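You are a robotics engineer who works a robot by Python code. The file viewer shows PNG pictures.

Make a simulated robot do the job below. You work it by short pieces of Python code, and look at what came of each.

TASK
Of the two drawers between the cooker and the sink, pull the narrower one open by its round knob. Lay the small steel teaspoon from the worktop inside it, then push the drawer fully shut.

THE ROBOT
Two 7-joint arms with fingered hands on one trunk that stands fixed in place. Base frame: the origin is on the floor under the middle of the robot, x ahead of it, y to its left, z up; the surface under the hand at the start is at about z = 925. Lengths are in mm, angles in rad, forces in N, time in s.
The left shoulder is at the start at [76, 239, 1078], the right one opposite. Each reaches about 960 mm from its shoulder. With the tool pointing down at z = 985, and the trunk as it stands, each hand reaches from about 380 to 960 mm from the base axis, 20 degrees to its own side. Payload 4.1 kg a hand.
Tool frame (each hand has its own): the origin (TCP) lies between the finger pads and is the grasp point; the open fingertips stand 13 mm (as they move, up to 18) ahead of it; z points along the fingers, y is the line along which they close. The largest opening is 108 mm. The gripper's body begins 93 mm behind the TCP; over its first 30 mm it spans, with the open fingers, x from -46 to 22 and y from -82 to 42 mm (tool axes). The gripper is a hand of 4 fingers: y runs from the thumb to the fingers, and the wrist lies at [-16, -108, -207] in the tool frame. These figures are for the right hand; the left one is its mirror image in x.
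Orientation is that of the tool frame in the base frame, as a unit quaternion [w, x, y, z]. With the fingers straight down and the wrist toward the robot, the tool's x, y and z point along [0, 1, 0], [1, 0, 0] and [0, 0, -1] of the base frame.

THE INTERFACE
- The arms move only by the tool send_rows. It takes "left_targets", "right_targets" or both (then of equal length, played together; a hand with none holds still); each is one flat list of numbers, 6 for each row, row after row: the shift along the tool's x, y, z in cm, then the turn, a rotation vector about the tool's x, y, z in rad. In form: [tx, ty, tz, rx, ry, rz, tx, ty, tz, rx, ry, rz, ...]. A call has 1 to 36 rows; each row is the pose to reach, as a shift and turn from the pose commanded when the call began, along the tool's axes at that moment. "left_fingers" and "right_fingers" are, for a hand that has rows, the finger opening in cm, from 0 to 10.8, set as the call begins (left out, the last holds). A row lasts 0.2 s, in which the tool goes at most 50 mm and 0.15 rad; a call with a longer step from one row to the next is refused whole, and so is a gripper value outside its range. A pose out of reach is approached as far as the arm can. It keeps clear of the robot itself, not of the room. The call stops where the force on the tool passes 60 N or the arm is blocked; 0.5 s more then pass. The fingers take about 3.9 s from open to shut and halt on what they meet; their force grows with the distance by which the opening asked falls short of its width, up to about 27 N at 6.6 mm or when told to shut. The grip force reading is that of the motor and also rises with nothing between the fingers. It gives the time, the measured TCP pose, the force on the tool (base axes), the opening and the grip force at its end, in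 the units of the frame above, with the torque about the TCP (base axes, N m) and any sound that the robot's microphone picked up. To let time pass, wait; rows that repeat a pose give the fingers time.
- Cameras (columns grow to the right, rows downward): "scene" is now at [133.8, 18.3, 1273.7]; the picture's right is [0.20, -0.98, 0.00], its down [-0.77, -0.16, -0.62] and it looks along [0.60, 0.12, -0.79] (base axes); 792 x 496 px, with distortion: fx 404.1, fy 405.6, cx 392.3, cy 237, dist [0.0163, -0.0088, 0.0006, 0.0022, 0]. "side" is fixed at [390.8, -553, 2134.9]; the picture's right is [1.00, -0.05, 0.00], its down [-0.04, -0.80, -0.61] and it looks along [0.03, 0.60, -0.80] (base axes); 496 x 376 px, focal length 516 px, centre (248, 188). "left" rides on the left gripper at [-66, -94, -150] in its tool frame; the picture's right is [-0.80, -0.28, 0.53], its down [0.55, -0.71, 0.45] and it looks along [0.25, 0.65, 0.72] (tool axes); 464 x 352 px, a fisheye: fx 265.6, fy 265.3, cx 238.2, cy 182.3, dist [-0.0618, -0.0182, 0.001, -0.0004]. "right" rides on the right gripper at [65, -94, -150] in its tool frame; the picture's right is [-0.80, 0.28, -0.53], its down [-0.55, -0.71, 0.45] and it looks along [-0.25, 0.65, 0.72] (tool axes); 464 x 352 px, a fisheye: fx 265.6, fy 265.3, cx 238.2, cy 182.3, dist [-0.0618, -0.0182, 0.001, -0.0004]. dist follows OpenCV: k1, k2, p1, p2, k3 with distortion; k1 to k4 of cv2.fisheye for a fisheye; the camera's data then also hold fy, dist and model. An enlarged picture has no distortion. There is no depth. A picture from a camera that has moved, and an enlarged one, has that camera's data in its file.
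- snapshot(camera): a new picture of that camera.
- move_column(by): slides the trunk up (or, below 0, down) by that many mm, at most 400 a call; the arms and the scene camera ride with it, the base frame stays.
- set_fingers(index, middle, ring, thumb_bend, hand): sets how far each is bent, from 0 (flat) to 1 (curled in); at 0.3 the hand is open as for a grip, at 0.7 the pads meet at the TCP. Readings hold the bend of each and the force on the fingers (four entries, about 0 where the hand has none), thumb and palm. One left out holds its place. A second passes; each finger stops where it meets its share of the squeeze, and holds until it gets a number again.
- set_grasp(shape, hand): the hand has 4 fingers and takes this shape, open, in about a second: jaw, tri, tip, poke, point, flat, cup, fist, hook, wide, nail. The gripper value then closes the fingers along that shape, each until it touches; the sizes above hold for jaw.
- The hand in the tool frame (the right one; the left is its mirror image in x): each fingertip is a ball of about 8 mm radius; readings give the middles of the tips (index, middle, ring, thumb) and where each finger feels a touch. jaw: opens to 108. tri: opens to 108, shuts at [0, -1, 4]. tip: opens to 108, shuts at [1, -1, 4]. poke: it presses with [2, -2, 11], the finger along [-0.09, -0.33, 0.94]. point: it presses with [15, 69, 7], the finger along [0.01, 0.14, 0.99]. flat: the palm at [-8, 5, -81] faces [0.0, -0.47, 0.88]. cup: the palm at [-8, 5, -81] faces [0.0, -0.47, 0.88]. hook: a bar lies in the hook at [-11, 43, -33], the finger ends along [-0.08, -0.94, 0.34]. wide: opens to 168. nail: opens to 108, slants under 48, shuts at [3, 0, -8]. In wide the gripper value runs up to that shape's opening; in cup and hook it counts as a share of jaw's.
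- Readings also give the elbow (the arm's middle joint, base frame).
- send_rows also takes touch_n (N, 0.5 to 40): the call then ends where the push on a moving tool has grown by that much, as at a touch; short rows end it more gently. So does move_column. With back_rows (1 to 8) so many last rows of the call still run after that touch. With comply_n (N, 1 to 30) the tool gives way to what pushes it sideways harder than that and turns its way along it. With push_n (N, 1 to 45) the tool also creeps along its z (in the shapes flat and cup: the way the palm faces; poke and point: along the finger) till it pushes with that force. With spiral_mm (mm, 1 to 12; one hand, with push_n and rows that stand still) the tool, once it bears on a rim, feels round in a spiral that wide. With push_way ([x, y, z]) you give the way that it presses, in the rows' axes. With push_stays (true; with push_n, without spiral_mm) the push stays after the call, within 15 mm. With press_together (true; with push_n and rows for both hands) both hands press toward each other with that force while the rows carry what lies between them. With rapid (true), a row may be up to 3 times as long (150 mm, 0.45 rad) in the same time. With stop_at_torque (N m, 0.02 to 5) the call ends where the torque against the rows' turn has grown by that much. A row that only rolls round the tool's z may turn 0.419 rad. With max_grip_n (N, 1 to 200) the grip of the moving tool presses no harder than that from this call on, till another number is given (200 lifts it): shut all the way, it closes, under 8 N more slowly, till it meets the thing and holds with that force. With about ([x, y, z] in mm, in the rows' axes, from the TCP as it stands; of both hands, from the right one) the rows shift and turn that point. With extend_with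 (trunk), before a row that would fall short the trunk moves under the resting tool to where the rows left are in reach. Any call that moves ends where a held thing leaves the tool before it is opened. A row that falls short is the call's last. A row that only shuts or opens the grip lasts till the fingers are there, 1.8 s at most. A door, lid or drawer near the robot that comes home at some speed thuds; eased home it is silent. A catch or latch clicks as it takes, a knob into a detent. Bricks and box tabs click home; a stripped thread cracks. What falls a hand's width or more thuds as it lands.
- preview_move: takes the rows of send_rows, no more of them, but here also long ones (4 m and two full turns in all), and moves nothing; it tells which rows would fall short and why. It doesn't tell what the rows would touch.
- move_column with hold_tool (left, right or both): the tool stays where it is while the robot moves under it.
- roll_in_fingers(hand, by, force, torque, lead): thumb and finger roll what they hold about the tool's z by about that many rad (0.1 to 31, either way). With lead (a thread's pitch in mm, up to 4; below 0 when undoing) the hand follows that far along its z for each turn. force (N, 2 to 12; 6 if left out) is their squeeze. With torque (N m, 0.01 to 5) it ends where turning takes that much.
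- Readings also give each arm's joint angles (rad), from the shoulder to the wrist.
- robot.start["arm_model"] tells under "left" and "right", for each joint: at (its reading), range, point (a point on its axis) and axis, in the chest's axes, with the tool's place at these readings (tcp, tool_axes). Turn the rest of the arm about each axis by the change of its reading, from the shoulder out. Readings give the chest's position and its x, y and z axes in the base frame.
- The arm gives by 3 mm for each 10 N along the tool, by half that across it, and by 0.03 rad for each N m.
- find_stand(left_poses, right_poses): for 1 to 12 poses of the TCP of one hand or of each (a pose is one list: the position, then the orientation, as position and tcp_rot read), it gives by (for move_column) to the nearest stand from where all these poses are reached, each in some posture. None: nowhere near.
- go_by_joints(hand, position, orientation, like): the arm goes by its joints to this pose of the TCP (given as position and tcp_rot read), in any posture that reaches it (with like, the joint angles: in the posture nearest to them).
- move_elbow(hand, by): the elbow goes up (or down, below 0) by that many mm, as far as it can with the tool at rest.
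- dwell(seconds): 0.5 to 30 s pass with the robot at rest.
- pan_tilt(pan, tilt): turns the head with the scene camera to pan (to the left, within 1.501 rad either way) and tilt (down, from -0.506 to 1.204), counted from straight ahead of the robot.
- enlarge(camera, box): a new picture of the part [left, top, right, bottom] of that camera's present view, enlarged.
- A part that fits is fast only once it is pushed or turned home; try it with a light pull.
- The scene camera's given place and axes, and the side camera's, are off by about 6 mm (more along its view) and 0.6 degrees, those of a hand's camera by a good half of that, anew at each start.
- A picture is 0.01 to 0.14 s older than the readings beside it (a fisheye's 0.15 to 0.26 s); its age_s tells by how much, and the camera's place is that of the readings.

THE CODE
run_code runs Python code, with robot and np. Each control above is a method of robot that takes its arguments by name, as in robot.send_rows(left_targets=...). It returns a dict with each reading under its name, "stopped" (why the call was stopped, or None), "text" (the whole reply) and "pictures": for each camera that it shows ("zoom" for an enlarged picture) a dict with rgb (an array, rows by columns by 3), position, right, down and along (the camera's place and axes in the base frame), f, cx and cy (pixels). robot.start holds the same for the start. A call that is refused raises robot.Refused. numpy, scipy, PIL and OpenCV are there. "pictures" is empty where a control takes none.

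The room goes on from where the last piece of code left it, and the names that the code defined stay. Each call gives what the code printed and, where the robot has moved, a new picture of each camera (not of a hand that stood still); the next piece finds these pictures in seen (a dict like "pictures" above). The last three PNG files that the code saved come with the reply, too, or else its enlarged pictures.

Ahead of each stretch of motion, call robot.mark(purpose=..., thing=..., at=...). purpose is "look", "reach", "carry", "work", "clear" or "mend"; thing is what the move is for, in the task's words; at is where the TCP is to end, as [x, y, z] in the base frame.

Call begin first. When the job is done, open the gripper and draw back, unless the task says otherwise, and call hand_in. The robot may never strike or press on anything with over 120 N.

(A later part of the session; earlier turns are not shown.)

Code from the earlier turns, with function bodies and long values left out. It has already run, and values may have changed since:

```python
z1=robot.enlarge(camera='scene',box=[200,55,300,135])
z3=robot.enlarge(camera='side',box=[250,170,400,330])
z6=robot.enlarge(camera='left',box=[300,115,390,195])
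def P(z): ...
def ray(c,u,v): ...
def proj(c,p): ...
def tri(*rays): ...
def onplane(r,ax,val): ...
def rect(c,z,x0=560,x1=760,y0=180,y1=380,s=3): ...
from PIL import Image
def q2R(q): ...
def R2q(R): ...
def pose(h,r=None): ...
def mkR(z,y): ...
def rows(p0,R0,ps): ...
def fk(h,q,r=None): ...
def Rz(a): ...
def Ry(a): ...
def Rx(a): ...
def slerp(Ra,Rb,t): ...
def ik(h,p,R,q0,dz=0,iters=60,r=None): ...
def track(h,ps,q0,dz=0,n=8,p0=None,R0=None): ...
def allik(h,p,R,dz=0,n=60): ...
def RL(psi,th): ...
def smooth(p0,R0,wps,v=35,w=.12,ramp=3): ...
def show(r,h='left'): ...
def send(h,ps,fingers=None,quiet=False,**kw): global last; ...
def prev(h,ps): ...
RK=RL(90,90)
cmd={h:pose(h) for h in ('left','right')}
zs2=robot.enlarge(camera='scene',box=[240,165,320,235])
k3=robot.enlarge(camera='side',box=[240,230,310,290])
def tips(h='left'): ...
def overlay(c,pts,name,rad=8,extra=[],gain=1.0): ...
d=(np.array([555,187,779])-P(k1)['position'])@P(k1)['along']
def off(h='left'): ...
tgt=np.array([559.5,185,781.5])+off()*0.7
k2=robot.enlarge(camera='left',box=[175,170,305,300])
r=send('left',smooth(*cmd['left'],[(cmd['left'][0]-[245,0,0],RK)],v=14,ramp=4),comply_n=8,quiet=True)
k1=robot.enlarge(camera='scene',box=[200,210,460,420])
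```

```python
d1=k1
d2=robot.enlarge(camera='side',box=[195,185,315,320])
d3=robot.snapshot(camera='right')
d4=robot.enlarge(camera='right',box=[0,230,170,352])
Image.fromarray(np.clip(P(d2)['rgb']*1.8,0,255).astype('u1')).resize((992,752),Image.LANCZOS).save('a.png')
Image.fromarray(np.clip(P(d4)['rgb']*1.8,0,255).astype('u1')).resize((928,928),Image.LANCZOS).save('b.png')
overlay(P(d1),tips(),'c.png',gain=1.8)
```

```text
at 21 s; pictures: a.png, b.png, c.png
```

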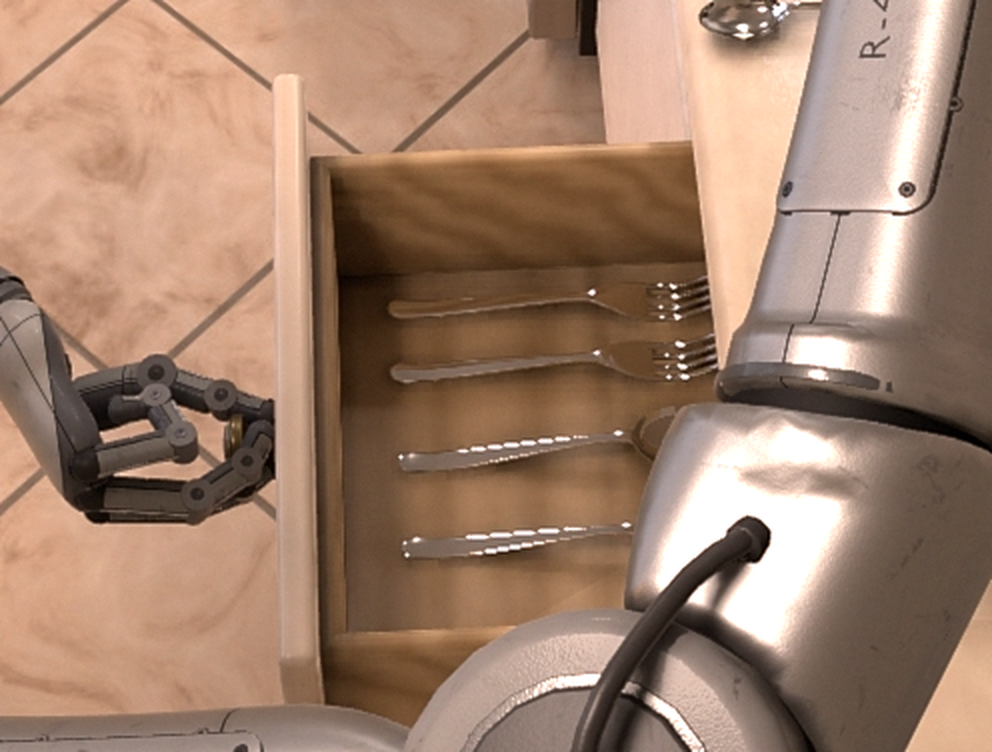

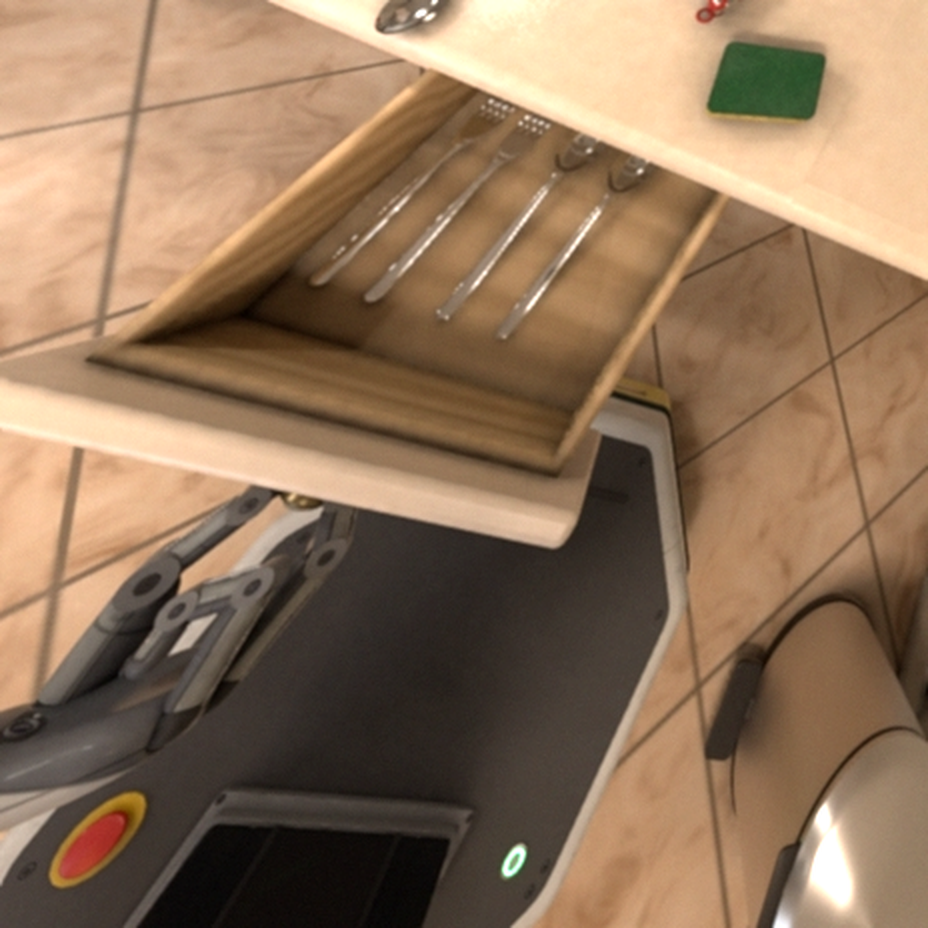

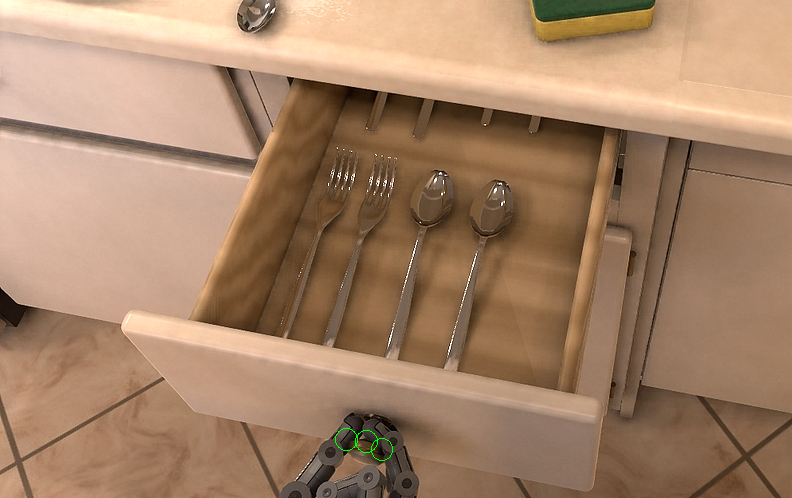

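```python
def rs(c,u,v): return ray(c,u-5/2528*c['f'],v+19/2528*c['f'])
def rd(c,u,v): return ray(c,u-11/3237*c['f'],v+24/3237*c['f'])
A,B,C=P(d2),P(d4),P(d1)
print('spoon2 neck',tri(rs(C,484,238),rd(A,640/2,526/2)),tri(rs(C,484,238),rd(A,640/2,526/2),ray(B,612/2,193/2)))
print('spoon1 neck',tri(rs(C,424,227),rd(A,634/2,437/2)),tri(rs(C,424,227),rd(A,634/2,437/2),ray(B,560/2,172/2)))
print('spoon2 end',tri(rd(A,403/2,548/2),ray(B,503/2,336/2)))
print('fork1 end',tri(rd(A,388/2,310/2),ray(B,313/2,285/2)))
print('floor FL corner',tri(rd(A,338/2,277/2),ray(B,246/2,315/2)))
print('box top FL inner',tri(rd(A,330/2,166/2),ray(B,130/2,344/2)))
print('box top FR inner',tri(rd(A,338/2,632/2),ray(B,553/2,455/2)))
print('front top L',tri(rs(C,128,314),rd(A,288/2,76/2)))
print('front top R',tri(rs(C,600,406),rd(A,298/2,660/2)),tri(rs(C,600,406),rd(A,298/2,660/2),ray(B,568/2,532/2)))
for z in (830,):
    print('right wall inner top',onplane(rs(C,558,388),2,z),onplane(rs(C,606,130),2,z),'left wall',onplane(rs(C,198,320),2,z),onplane(rs(C,301,80),2,z))
print('floor left edge',onplane(rs(C,257,331),2,725),onplane(rs(C,349,88),2,725))
print('spoon2',[onplane(rs(C,*uv),2,735) for uv in [(451,368),(484,238),(513,208),(498,180)]])
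Z=P(zs2)
print('tea end',tri(rs(Z,454,70),rs(P(z1),452,103)),tri(rs(Z,454,70),rs(P(z1),452,103),ray(P(z6),83,145)))
print('tea neck',tri(rs(Z,359,281),rs(P(z1),323,272)),tri(rs(Z,359,281),rs(P(z1),323,272),ray(P(z6),226,265)))
print('tea tip',tri(rs(Z,307,417),rs(P(z1),252,408)),tri(rs(Z,307,417),rs(P(z1),252,408),ray(P(z6),324,352)))
print('tea side',onplane(rd(A,698/2,18/2),2,925),onplane(rd(P(z3),278,35),2,922))
print('counter edge',onplane(rd(A,694/2,150/2),2,900),onplane(ray(B,600/2,138/2),2,900))
```

```text
spoon2 neck (array([517.952, 151.544, 728.444]), [0.5, 0.5]) (array([519.756, 149.644, 728.175]), [2.5, 2.7, 5.0])
spoon1 neck (array([519.689, 207.636, 724.703]), [0.3, 0.3]) (array([520.843, 205.655, 725.052]), [2.2, 2.1, 4.2])
spoon2 end (array([394.243, 147.918, 718.908]), [4.3, 4.3])
fork1 end (array([390.075, 301.027, 712.033]), [3.7, 3.7])
floor FL corner (array([363.299, 320.792, 715.894]), [5.4, 5.4])
box top FL inner (array([362.12 , 325.279, 823.754]), [4.8, 4.8])
box top FR inner (array([359.976,  54.681, 819.333]), [3.5, 3.5])
front top L (array([338.371, 347.148, 883.534]), [0.5, 0.5])
front top R (array([341.649,  22.158, 870.182]), [3.5, 3.5]) (array([342.702,  20.882, 869.907]), [3.9, 3.8, 3.1])
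right wall inner top [364.458  55.584 830.   ] [584.709  57.189 830.   ] left wall [361.548 322.779 830.   ] [583.994 325.746 830.   ]
floor left edge [397.844 317.892 725.   ] [654.279 323.267 725.   ]
spoon2 [array([395.959, 148.715, 735.   ]), array([514.323, 150.036, 735.   ]), array([548.598, 131.484, 735.   ]), array([574.341, 151.36 , 735.   ])]
tea end (array([697.037, 355.151, 914.286]), [0.4, 0.4]) (array([698.255, 354.802, 915.279]), [1.4, 1.8, 3.2])
tea neck (array([603.445, 344.729, 925.991]), [0.4, 0.4]) (array([605.077, 345.332, 925.272]), [0.7, 0.9, 1.3])
tea tip (array([561.421, 344.926, 918.068]), [0.8, 0.8]) (array([557.412, 340.957, 923.366]), [0.6, 2.0, 1.7])
tea side [555.728 345.001 925.   ] [694.114 352.791 922.   ]
counter edge [548.8  278.58 900.  ] [556.044 170.097 900.   ]
at 21 s; pictures: none, as the robot has not moved
```

```python
open_pose=pose('left')
robot.mark(purpose='clear',thing='round knob of the narrower drawer',at=[272,187,788])
r=send('left',[cmd['left']]+smooth(*cmd['left'],[([272,187,788],RK)],v=20,ramp=2),fingers=5.0,quiet=True);show(r)
robot.mark(purpose='reach',thing='small steel teaspoon',at=[630,347,920])
last=robot.set_grasp(shape='nail',hand='left');show(last)
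RS=RL(84.5,0)
path2=smooth(*cmd['left'],[([278,212,855],RL(90,60)),([325,262,930],RL(88,28)),([480,320,990],RL(85,6)),([630,347,965],RS)])
prev('left',path2+[([630,347,915],RS),([630,347,970],RS),([455,110,960],RL(90,5)),([455,110,715],RL(90,5))])
```

```text
stopped: None t 24.9
   left_position [271.1, 186.2, 785.7]
   left_tcp_rot [-0.005, 0.709, -0.001, 0.705]
   left_force [-0.2, -0.4, -0.4]
   left_moment [0.01, -0.01, 0.03]
   left_width 50.1
   left_finger_force 0.1
   left_shape tri
   left_bend [0.51, 0.52, 0.95, 0.51]
   left_finger forces [0.0, 0.0, 0.0, 0.0, 0.1, 0.0]
   left_fingertips [[-10.9, 32.3, 3.8], [10.0, 32.9, 4.3], [27.3, -6.9, -59.0], [2.9, -33.7, 3.3]]
   left_joint angles [-0.525, 0.74, -0.974, 1.876, 0.572, 0.686, -2.089]
   left_elbow [-105.7, 466.1, 1047.0]
   left joints allow a turn about the tool's z of [1.222, -5.585]
stopped: None t 25.8
   left_position [271.0, 186.1, 785.7]
   left_tcp_rot [-0.005, 0.709, -0.001, 0.705]
   left_force [0.6, 0.3, 0.7]
   left_moment [0.01, 0.01, -0.02]
   left_width 105.4
   left_finger_force 0.2
   left_shape nail
   left_bend [0.3, 0.91, 0.95, 0.31]
   left_finger forces [0.1, 0.0, 0.0, 0.1, 0.0, 0.1]
   left_fingertips [[-0.3, 60.4, 2.4], [9.7, -5.0, -46.9], [27.3, -6.9, -59.0], [7.6, -61.3, 2.0]]
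   left_joint angles [-0.525, 0.74, -0.974, 1.876, 0.572, 0.688, -2.089]
   left_elbow [-105.7, 466.1, 1047.0]
26 every row is in reach
left fingertips at the last pose, as now bent (base frame): [[453.0, 49.0, 708.0], [459.0, 115.0, 759.0], [475.0, 117.0, 773.0], [460.0, 171.0, 710.0]]
at 26 s; pictures: scene, left, side
```

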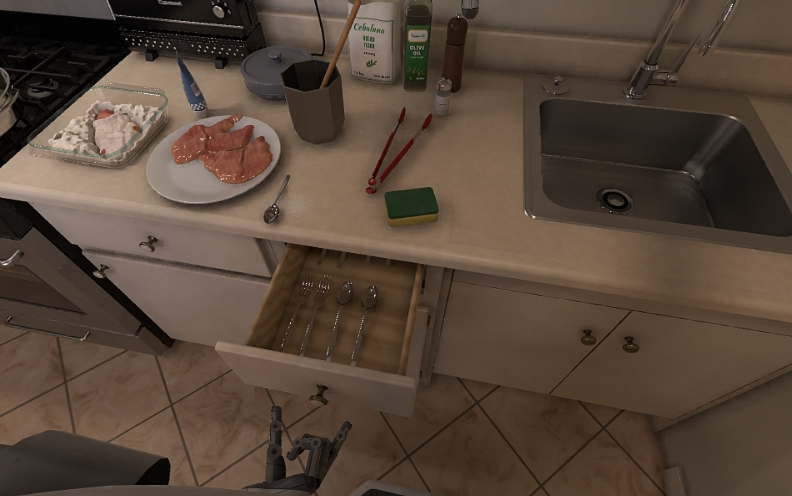

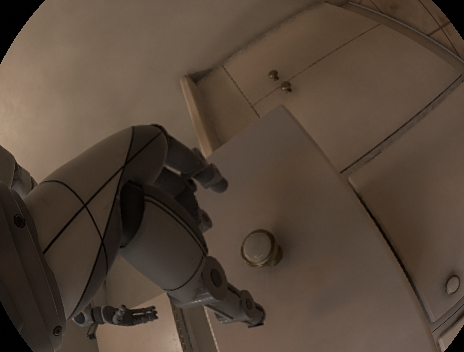

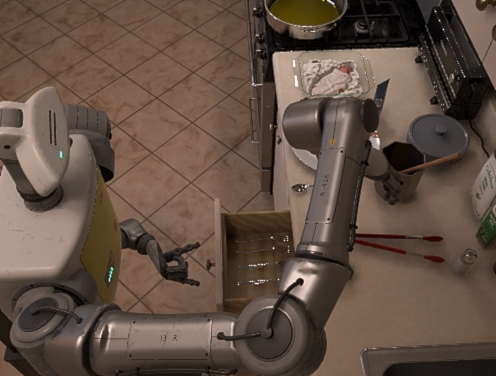

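```python
for p,R in path2:
    if 300<p[0]<400: print(p)
r=send('left',path2,fingers=2.0,quiet=True);show(r)
s1=robot.enlarge(camera='scene',box=[230,150,330,235])
s2=robot.enlarge(camera='left',box=[160,170,340,330])
s3=robot.enlarge(camera='right',box=[0,150,70,235])
for i,k in enumerate((s1,s2,s3)): overlay(P(k),tips(),f'o{i}.png',extra=[[560,342,922],[605,345,926],[698,354.5,916]],gain=1.4)
```

```text
[300.252 241.111 902.589]
[313.109 252.67  918.167]
[331.024 266.012 935.018]
[356.925 279.145 951.745]
[385.144 290.584 965.818]
stopped: None t 31.0
   left_position [626.3, 346.6, 963.5]
   left_tcp_rot [-0.003, 0.999, 0.049, -0.001]
   left_force [-0.4, -0.2, -0.1]
   left_moment [-0.02, 0.03, -0.03]
   left_width 19.7
   left_finger_force 0.0
   left_shape nail
   left_bend [0.71, 0.93, 0.95, 0.3]
   left_finger forces [0.0, 0.1, 0.0, 0.0, 0.0, 0.0]
   left_fingertips [[-1.5, 17.9, -6.1], [8.9, -3.0, -50.9], [26.7, -7.7, -60.2], [-0.8, -17.5, -9.6]]
   left_joint angles [1.354, 1.216, -1.676, 1.511, 2.423, -0.85, -1.353]
   left_elbow [342.7, 525.0, 1352.0]
   left joints allow a turn about the tool's z of [2.269, -0.873]
at 31 s; pictures: scene, left, side, o0.png, o1.png, o2.png
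```

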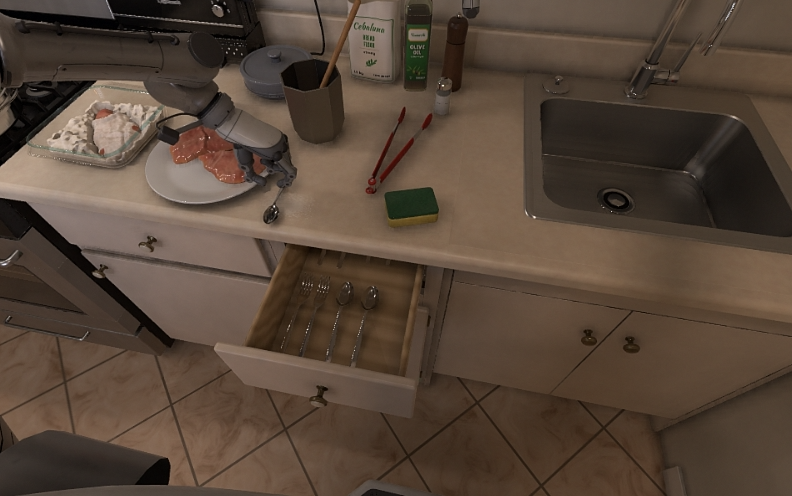

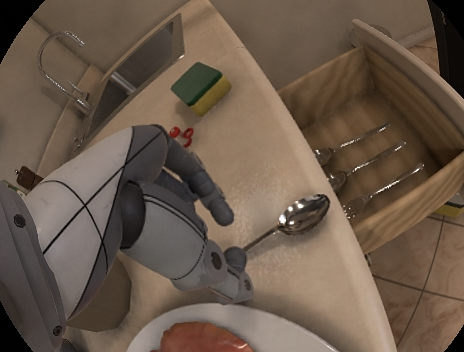

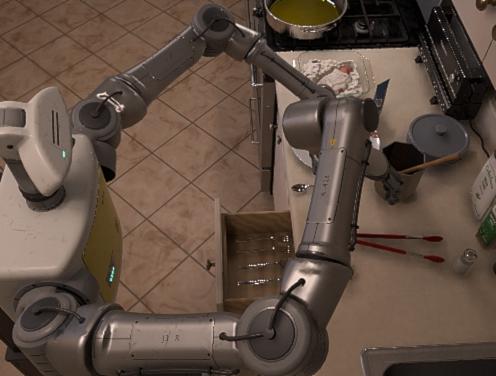

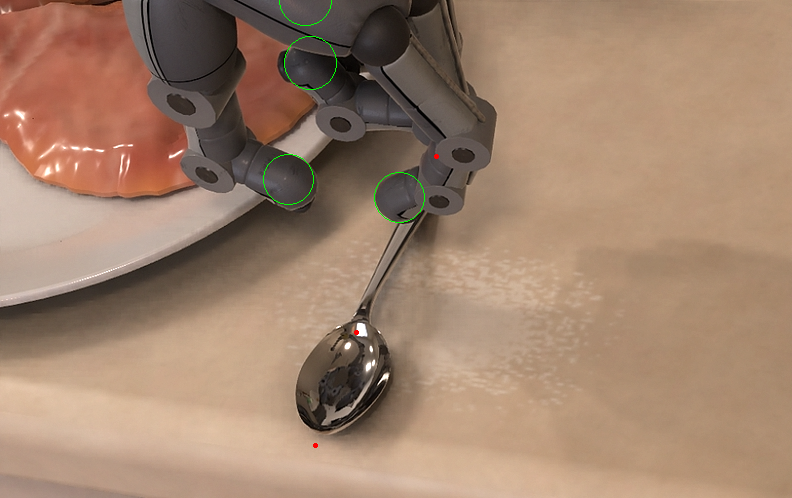

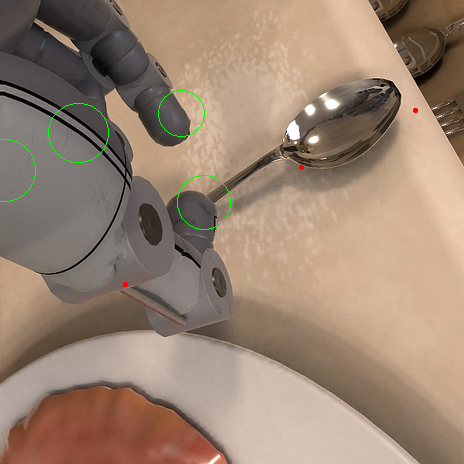

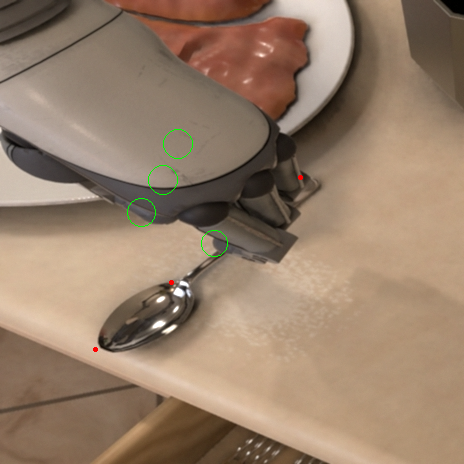

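```python
print(P(s1)['f'],P(s2)['f'],[proj(P(s2),t) for t in tips()])
def rl(c,u,v): return ray(c,u+18/822*c['f'],v-15/822*c['f'])
ra=lambda u,v: ray(P(s1),u+2,v+2)
print('index',tri(ra(398,196),rl(P(s2),167,124)),tips()[0])
print('thumb',tri(ra(287,176),rl(P(s2),191,216)),tips()[3])
print('neck',tri(ra(363,317),rl(P(s2),281,153)),tri(ra(363,317),rl(P(s2),281,153),ray(P(s3),186,283)))
print('tip',tri(ra(319,430),rl(P(s2),398,90)),tri(ra(319,430),rl(P(s2),398,90),ray(P(s3),101,345)))
# handle centre line: intersect hand-camera rays with the scene camera's plane through the handle
o,d1_=ra(368,300);_,d2_=ra(407,226);n=np.cross(d1_,d2_)
for uv in [(270,160),(250,173),(235,184),(216,198)]:
    oo,dd=rl(P(s2),*uv);print(uv,oo+dd*((o-oo)@n)/(dd@n))
print('plate rim',[onplane(rl(P(s2),*uv),2,z).round() for z in (940,948) for uv in [(130,330),(220,340),(300,365)]])
print('plate rim s',[onplane(ra(*uv),2,z).round() for z in (940,948) for uv in [(330,140),(250,205),(150,260)]])
print('thumb joint',tri(ra(207,174),rl(P(s2),219,281)))
```

```text
2376.8 557.3 [array([181.343, 113.777]), array([ 78.389, 132.974]), array([  4.92 , 170.546]), array([204.169, 202.542])]
index (array([626.937, 328.44 , 969.483]), [0.4, 0.4]) [626.573 328.603 969.493]
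thumb (array([624.827, 364.332, 972.649]), [0.2, 0.2]) [623.813 363.881 973.208]
neck (array([602.524, 339.2  , 935.616]), [0.5, 0.5]) (array([604.924, 338.288, 933.075]), [2.0, 2.1, 2.9])
tip (array([556.429, 336.101, 933.661]), [0.5, 0.5]) (array([558.83 , 336.716, 932.974]), [1.1, 2.8, 3.7])
(270, 160) [606.825 340.206 935.862]
(250, 173) [616.121 340.803 934.693]
(235, 184) [623.607 341.508 933.362]
(216, 198) [633.409 342.443 931.598]
plate rim [array([675., 378., 940.]), array([641., 392., 940.]), array([617., 406., 940.]), array([669., 381., 948.]), array([637., 394., 948.]), array([614., 407., 948.])]
plate rim s [array([675., 378., 940.]), array([640., 392., 940.]), array([610., 414., 940.]), array([667., 373., 948.]), array([633., 387., 948.]), array([603., 409., 948.])]
thumb joint (array([618.181, 386.908, 976.495]), [0.6, 0.6])
at 31 s; pictures: none, as the robot has not moved
```

```python
cmd['left']=pose('left')
RS=RL(85,0)
robot.mark(purpose='reach',thing='small steel teaspoon',at=[621,341,926])
r=send('left',smooth(*cmd['left'],[([621.5,341,945],RS),([621.3,341,931],RS)],v=8,ramp=2),touch_n=2,quiet=True);show(r)
s1=robot.enlarge(camera='scene',box=[230,150,330,235])
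s2=robot.enlarge(camera='left',box=[170,150,330,320])
for i,k in enumerate((s1,s2)): overlay(P(k),tips(),f'o{i}.png',gain=1.4)
```

```text
stopped: None t 33.5
   left_position [622.2, 341.2, 931.1]
   left_tcp_rot [-0.003, 0.999, 0.045, -0.001]
   left_force [0.2, 0.5, 0.0]
   left_moment [0.02, 0.01, 0.03]
   left_width 19.7
   left_finger_force 0.0
   left_shape nail
   left_bend [0.71, 0.93, 0.95, 0.3]
   left_finger forces [0.0, 0.0, 0.0, 0.0, 0.1, 0.0]
   left_fingertips [[-1.5, 17.9, -6.1], [8.9, -3.0, -50.9], [26.7, -7.7, -60.2], [-0.8, -17.5, -9.6]]
   left_joint angles [1.295, 1.183, -1.663, 1.503, 2.4, -0.81, -1.372]
   left_elbow [347.2, 518.1, 1333.1]
   left joints allow a turn about the tool's z of [2.269, -1.047]
at 33 s; pictures: scene, left, side, o0.png, o1.png
```

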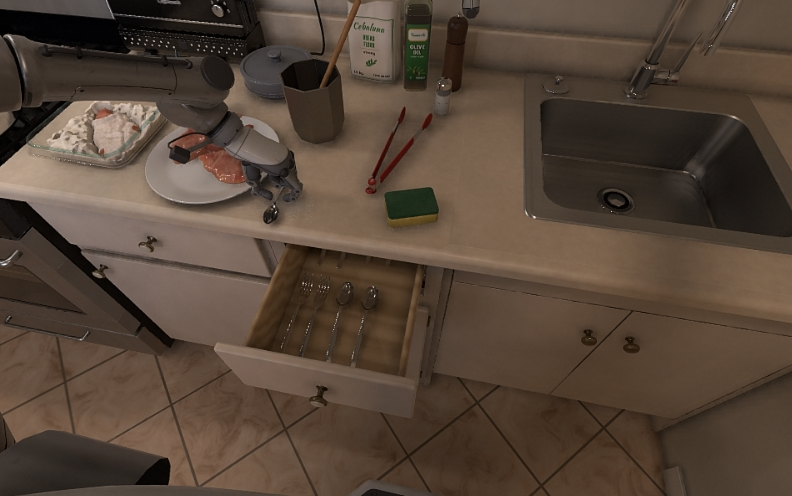

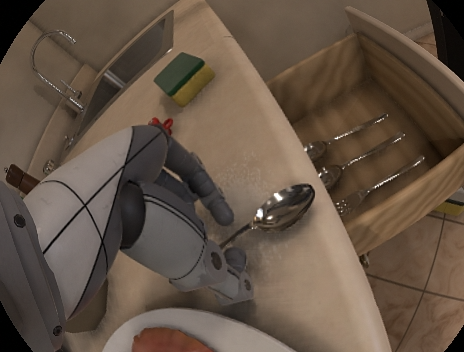

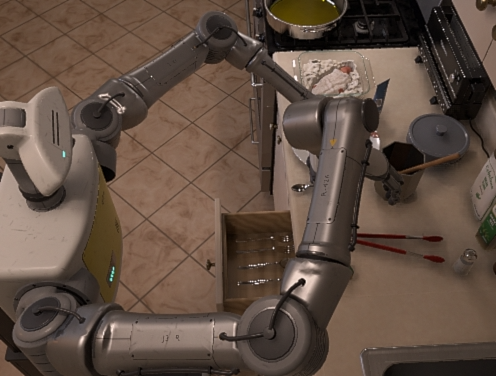

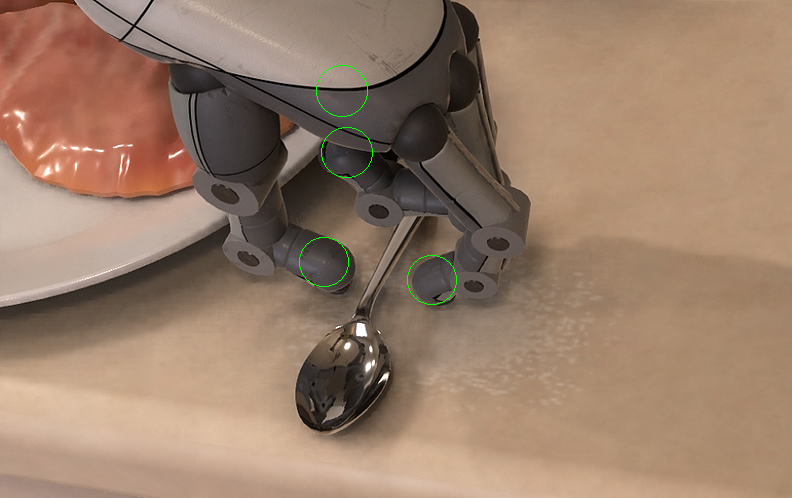

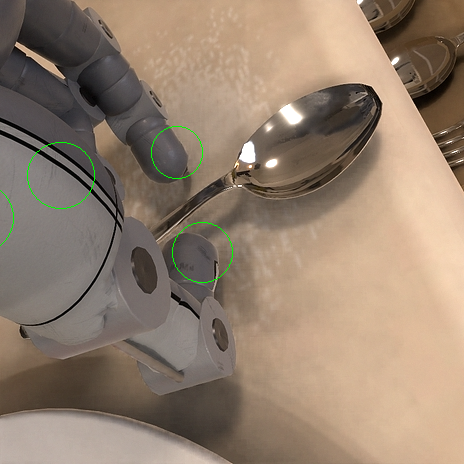

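```python
r=send('left',[cmd['left']]*4,push_n=3,quiet=True);show(r)
r=send('left',[cmd['left']]*6,fingers=0,push_n=3,max_grip_n=6,quiet=True);show(r)
s1=robot.enlarge(camera='scene',box=[230,150,330,235])
s2=robot.enlarge(camera='left',box=[170,150,330,320])
for i,k in enumerate((s1,s2)): overlay(P(k),[],f'o{i}.png',gain=1.4)
```

```text
stopped: None t 34.5
   left_position [621.8, 339.8, 927.1]
   left_tcp_rot [-0.003, 0.999, 0.045, -0.001]
   left_force [-0.3, 1.1, 0.9]
   left_mean force [0.01, -0.15, 0.17]
   left_moment [-0.03, 0.01, 0.0]
   left_width 20.1
   left_finger_force 0.0
   left_shape nail
   left_bend [0.71, 0.93, 0.95, 0.3]
   left_finger forces [0.9, 0.1, 0.1, 0.1, 0.1, 0.0]
   left_fingertips [[-1.5, 17.9, -6.1], [8.9, -3.0, -50.9], [26.7, -7.7, -60.2], [-0.8, -17.5, -9.6]]
   left_touch [[-6.3, 15.1, 1.1], None, None, None]
   left_joint angles [1.288, 1.178, -1.66, 1.497, 2.398, -0.806, -1.374]
   left_elbow [348.7, 518.9, 1327.9]
   left joints allow a turn about the tool's z of [2.269, -1.047]
stopped: None t 37.6
   left_position [621.5, 340.9, 924.4]
   left_tcp_rot [-0.003, 0.999, 0.045, -0.001]
   left_force [0.1, -0.1, 2.7]
   left_mean force [0.64, 0.41, 2.85]
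   left_moment [0.01, 0.02, -0.01]
   left_width 0.2
   left_finger_force 6.0
   left_shape nail
   left_bend [0.75, 1.0, 1.0, 0.3]
   left_finger forces [0.1, 0.0, 0.0, 0.0, 0.0, 0.0]
   left_fingertips [[-3.7, 3.8, -8.9], [9.4, -2.8, -62.9], [27.0, -5.4, -71.4], [-2.0, -7.5, -9.9]]
   left_joint angles [1.281, 1.175, -1.656, 1.492, 2.396, -0.806, -1.377]
   left_elbow [349.3, 519.7, 1322.4]
   left joints allow a turn about the tool's z of [2.269, -1.047]
at 38 s; pictures: scene, left, side, o0.png, o1.png
```

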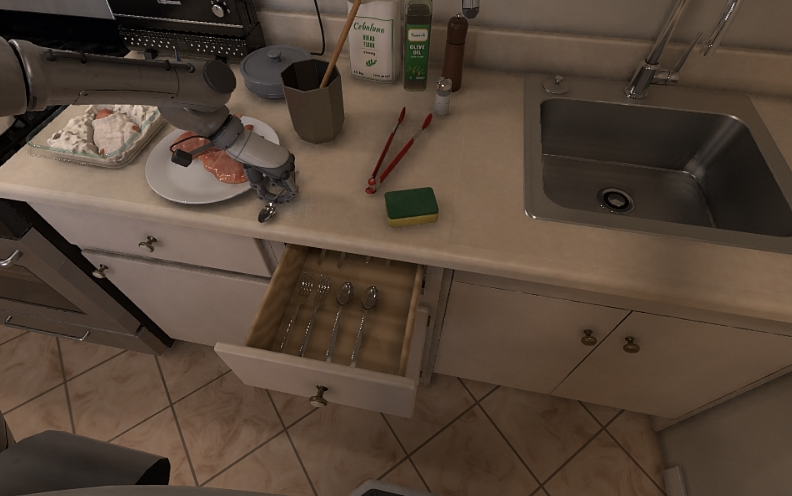

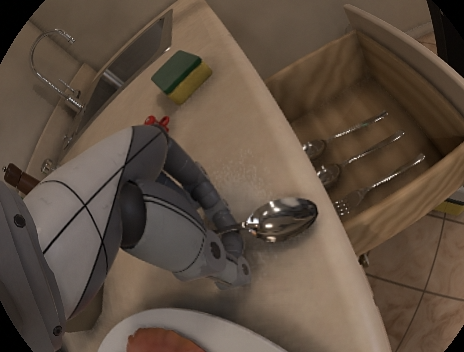

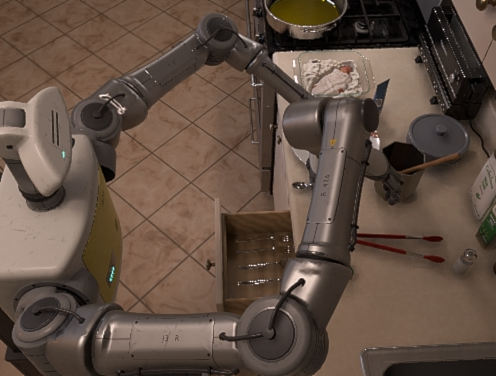

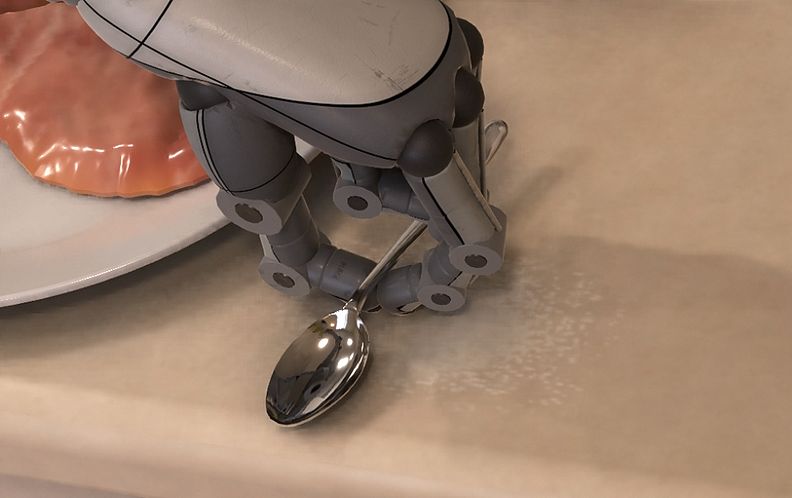

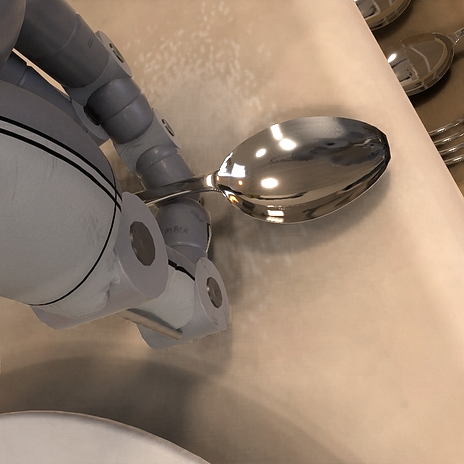

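```python
t1=robot.enlarge(camera='scene',box=[245,170,310,225])
t2=robot.enlarge(camera='left',box=[200,190,280,270])
t3=robot.enlarge(camera='side',box=[285,165,330,200])
print(last['text'][:900])
print('neck',tri(ray(P(s1),353+2,305+2),rl(P(s2),211,181)))
print('tip',tri(ray(P(s1),279+2,422+2),rl(P(s2),390,150)))
print(tips())
for i,k in enumerate((t1,t2,t3)): overlay(P(k),[],f'o{i}.png',gain=1.8)
```

```text
time: 37.6
left_position: [621.5, 340.9, 924.4]
left_tcp_rot: [-0.003, 0.999, 0.045, -0.001]
left_force: [0.1, -0.1, 2.7]
left_mean force: [0.64, 0.41, 2.85]
left_moment: [0.01, 0.02, -0.01]
left_width: 0.2
left_finger_force: 6.0
left_shape: nail
left_bend: [0.75, 1.0, 1.0, 0.3]
left_finger forces: [0.1, 0.0, 0.0, 0.0, 0.0, 0.0]
left_fingertips: [[-3.7, 3.8, -8.9], [9.4, -2.8, -62.9], [27.0, -5.4, -71.4], [-2.0, -7.5, -9.9]]
left_joint angles: [1.281, 1.175, -1.656, 1.492, 2.396, -0.806, -1.377]
left_elbow: [349.3, 519.7, 1322.4]
right_position: [624.6, 27.5, 1336.7]
right_tcp_rot: [0.0, 0.707, 0.707, -0.001]
right_force: [-0.8, 0.5, 0.1]
right_mean force: [0.02, -0.04, -0.07]
right_moment: [-0.04, -0.01, 0.01]
right_width: 108.0
right_finger_force: 0.1
right_shape: jaw
right_bend: [0.3, 0.3, 0.3, 0.3]
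right_finger forces: [0.1, 0.1, 0.0, 0.0, 0.0, 0.0]
right_fingertips: [[8.6, 61.3, 3.7
neck (array([604.899, 342.299, 938.934]), [0.1, 0.1])
tip (array([560.315, 352.058, 929.313]), [0.5, 0.5])
[array([618.177, 336.73 , 933.283]), array([630.753, 344.162, 987.3  ]), array([648.067, 348.284, 995.785]), array([618.856, 348.131, 934.349])]
at 38 s; pictures: o0.png, o1.png, o2.png
```

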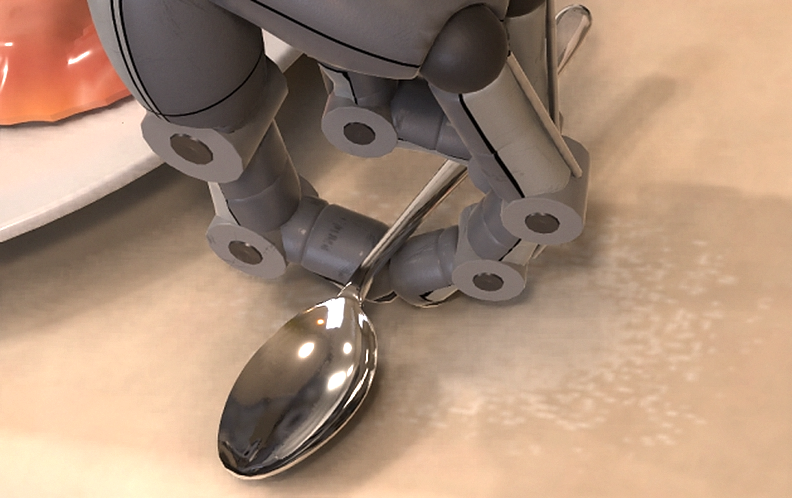

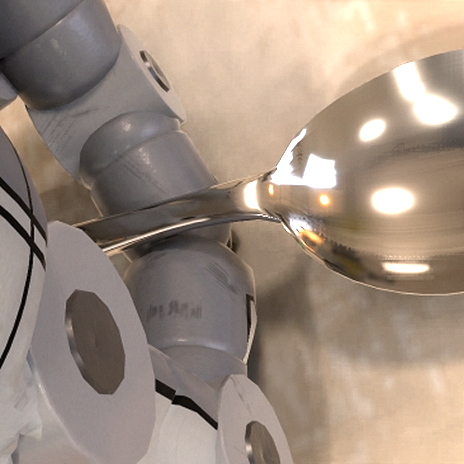

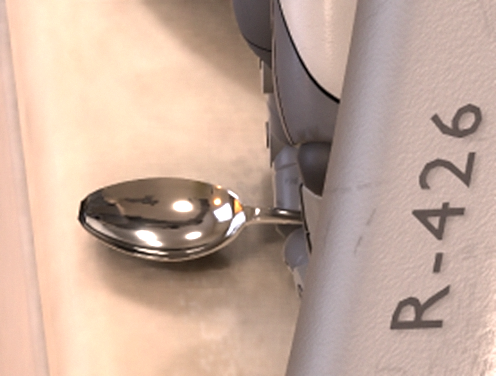

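```python
robot.mark(purpose='mend',thing='small steel teaspoon',at=[617,341,928])
p=cmd['left'][0]
r=send('left',[cmd['left'],(p+[-1,0,2],cmd['left'][1]),(p+[-2,0,4.5],cmd['left'][1])],fingers=1.6,quiet=True);show(r)
t1=robot.enlarge(camera='scene',box=[245,170,310,225])
t2=robot.enlarge(camera='left',box=[195,165,325,285])
t3=robot.enlarge(camera='side',box=[285,165,330,200])
for i,k in enumerate((t1,t2,t3)): overlay(P(k),tips(),f'o{i}.png',gain=1.6)
print([[proj(P(k),t).round() for t in (tips()[0],tips()[3])] for k in (t1,t2,t3)],[P(k)['f'] for k in (t1,t2,t3)])
```

```text
stopped: None t 39.3
   left_position [619.9, 340.2, 928.1]
   left_tcp_rot [-0.003, 0.999, 0.045, 0.0]
   left_force [0.6, -0.2, 0.5]
   left_moment [0.01, -0.01, -0.01]
   left_width 14.7
   left_finger_force 0.1
   left_shape nail
   left_bend [0.72, 0.94, 0.96, 0.31]
   left_finger forces [0.0, 0.1, 0.1, 0.0, 0.0, 0.1]
   left_fingertips [[-1.8, 14.0, -8.0], [8.8, -4.5, -52.9], [26.4, -7.2, -61.1], [-0.1, -13.6, -10.3]]
   left_joint angles [1.29, 1.185, -1.658, 1.51, 2.391, -0.805, -1.365]
   left_elbow [347.4, 517.9, 1330.6]
   left joints allow a turn about the tool's z of [2.269, -0.698]
[[array([458., 264.]), array([330., 240.])], [array([134., 189.]), array([159., 301.])], [array([300., 313.]), array([285., 227.])]] [3671.5, 857.1, 5549.0]
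at 39 s; pictures: scene, left, side, o0.png, o1.png, o2.png
```

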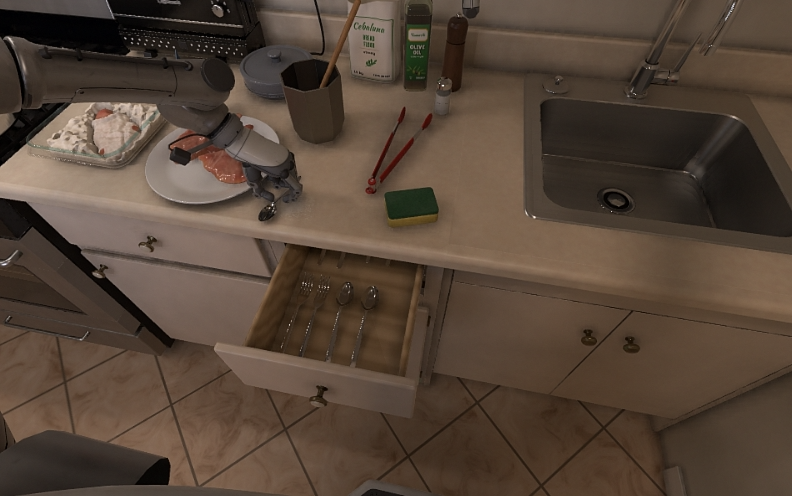

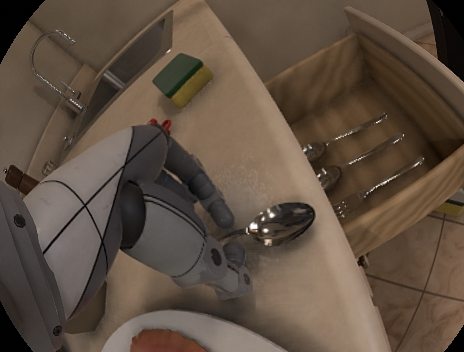

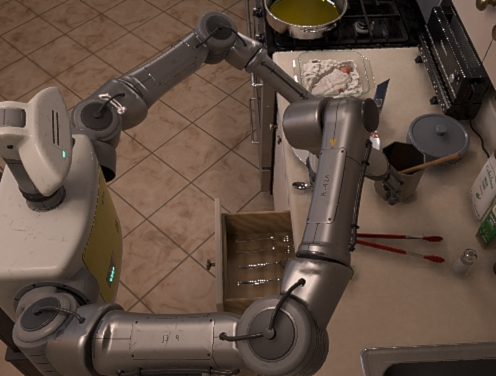

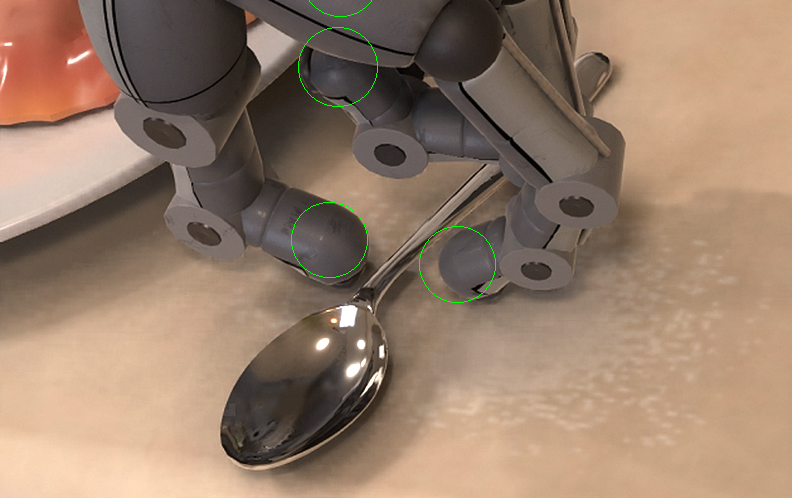

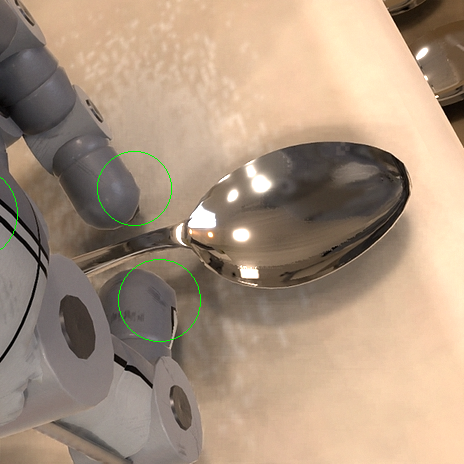

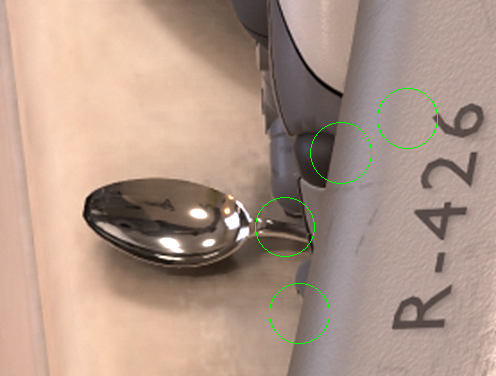

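```python
a_=lambda u,v: ray(P(t1),u,v); b_=lambda u,v: rl(P(t2),u,v)
print('index',tri(a_(470,259),b_(105,197)),tips()[0])
print('thumb',tri(a_(332,238),b_(138,307)),tips()[3])
print('neck',tri(a_(364,298),b_(180,236)))
print('tip',tri(a_(233,460),b_(409,172)))
print('end',onplane(a_(600,56),2,927))
o,d1_=a_(378,279);_,d2_=a_(440,220);n=np.cross(d1_,d2_)
for uv in [(165,238),(145,241),(125,248),(105,256),(85,265)]:
    oo,dd=b_(*uv);print(uv,oo+dd*((o-oo)@n)/(dd@n))
```

```text
index (array([620.955, 323.623, 936.782]), [0.2, 0.2]) [619.368 326.047 936.015]
thumb (array([617.871, 352.476, 940.133]), [0.0, 0.0]) [618.58  353.674 938.481]
neck (array([606.034, 341.195, 937.073]), [0.4, 0.4])
tip (array([559.928, 350.767, 936.227]), [0.9, 0.9])
end [694.303 322.494 927.   ]
(165, 238) [609.403 340.257 937.902]
(145, 241) [613.915 338.708 937.867]
(125, 248) [619.127 337.535 937.113]
(105, 256) [624.661 336.43  936.151]
(85, 265) [630.545 335.393 934.967]
at 39 s; pictures: none, as the robot has not moved
```

```python
cmd['left']=pose('left')
RS=RL(97,0)
robot.mark(purpose='mend',thing='small steel teaspoon',at=[616,338,928])
r=send('left',smooth(*cmd['left'],[([616.5,338.2,928.1],RS)],v=8,w=.09,ramp=1.5),quiet=True);show(r)
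r=send('left',[cmd['left']]*4,fingers=0,max_grip_n=5,quiet=True);show(r)
def views():
    global t1,t2,t3
    t1=robot.enlarge(camera='scene',box=[245,170,310,225])
    t2=robot.enlarge(camera='left',box=[195,165,325,285])
    t3=robot.enlarge(camera='side',box=[285,165,330,200])
    for i,k in enumerate((t1,t2,t3)): overlay(P(k),[],f'o{i}.png',gain=1.6)
views()
```

```text
stopped: None t 40.7
   left_position [615.3, 338.3, 927.3]
   left_tcp_rot [0.004, 0.998, -0.059, 0.0]
   left_force [0.8, 0.6, -0.1]
   left_moment [-0.02, -0.01, 0.0]
   left_width 16.9
   left_finger_force 0.0
   left_shape nail
   left_bend [0.71, 0.93, 0.95, 0.3]
   left_finger forces [0.0, 0.1, 0.0, 0.1, 0.0, 0.1]
   left_fingertips [[-2.1, 16.7, -7.2], [9.1, -4.7, -50.3], [27.3, -7.1, -60.2], [-1.4, -15.8, -8.7]]
   left_joint angles [1.25, 1.143, -1.58, 1.426, 2.395, -0.986, -1.548]
   left_elbow [356.3, 514.0, 1314.8]
   left joints allow a turn about the tool's z of [2.094, -1.047]
stopped: None t 42.8
   left_position [615.3, 338.1, 927.2]
   left_tcp_rot [0.004, 0.998, -0.058, -0.001]
   left_force [0.3, -0.2, 0.0]
   left_mean force [0.01, 0.0, 0.28]
   left_moment [-0.01, 0.01, -0.02]
   left_width 0.2
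   left_finger_force 4.8
   left_shape nail
   left_bend [0.74, 0.99, 1.0, 0.3]
   left_finger forces [0.0, 0.0, 0.0, 0.0, 0.1, 0.0]
   left_fingertips [[-3.3, 5.4, -7.9], [8.1, -2.8, -60.6], [27.6, -6.5, -68.1], [-3.4, -6.0, -9.0]]
   left_joint angles [1.25, 1.141, -1.581, 1.426, 2.395, -0.986, -1.546]
   left_elbow [356.3, 514.0, 1314.8]
   left joints allow a turn about the tool's z of [2.094, -1.047]
at 43 s; pictures: scene, left, side, o0.png, o1.png, o2.png
```

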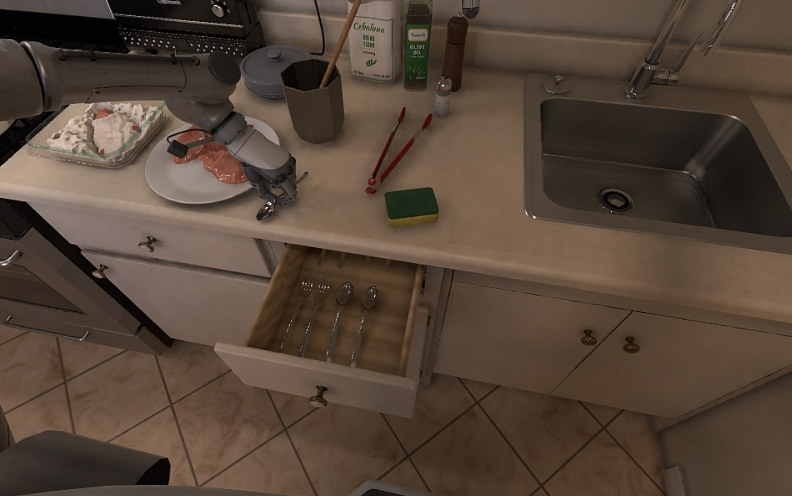

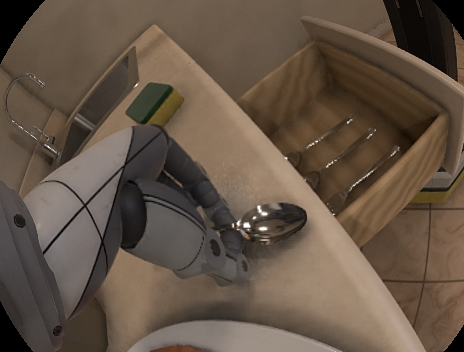

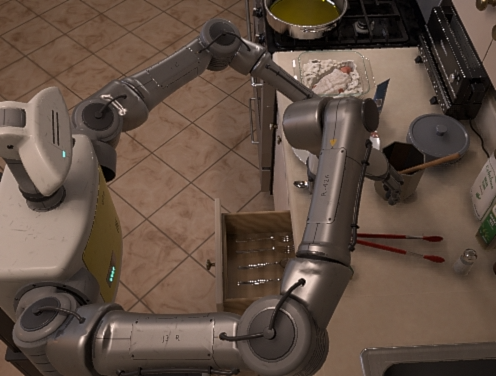

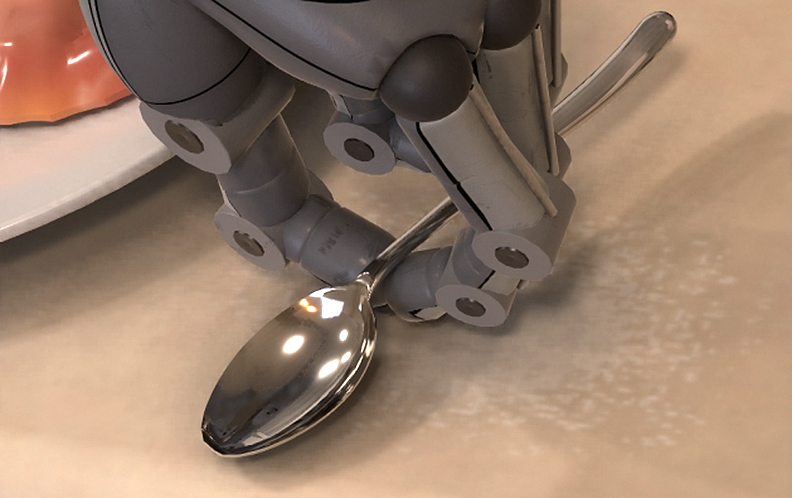

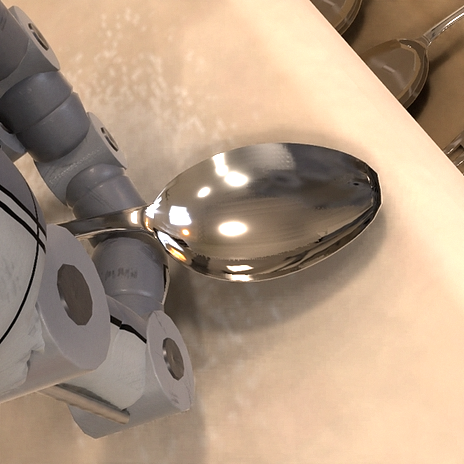

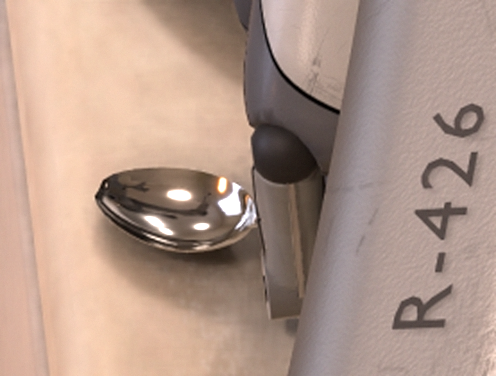

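```python
robot.mark(purpose='mend',thing='small steel teaspoon',at=[615,338,927])
r=send('left',[cmd['left']]*2,fingers=1.8,quiet=True);show(r)
views()
```

```text
stopped: None t 44.0
   left_position [615.3, 338.0, 927.3]
   left_tcp_rot [0.004, 0.998, -0.058, -0.001]
   left_force [0.3, 0.3, -0.4]
   left_mean force [-0.1, 0.01, -0.22]
   left_moment [-0.02, -0.04, -0.01]
   left_width 18.2
   left_finger_force 0.1
   left_shape nail
   left_bend [0.71, 0.93, 0.95, 0.29]
   left_finger forces [0.1, 0.0, 0.0, 0.0, 0.0, 0.0]
   left_fingertips [[-1.5, 16.8, -8.3], [8.7, -5.0, -51.6], [27.3, -8.7, -60.7], [0.2, -18.0, -8.6]]
   left_joint angles [1.25, 1.141, -1.581, 1.426, 2.395, -0.986, -1.546]
   left_elbow [356.3, 514.0, 1314.8]
   left joints allow a turn about the tool's z of [2.094, -1.047]
at 44 s; pictures: scene, left, side, o0.png, o1.png, o2.png
```

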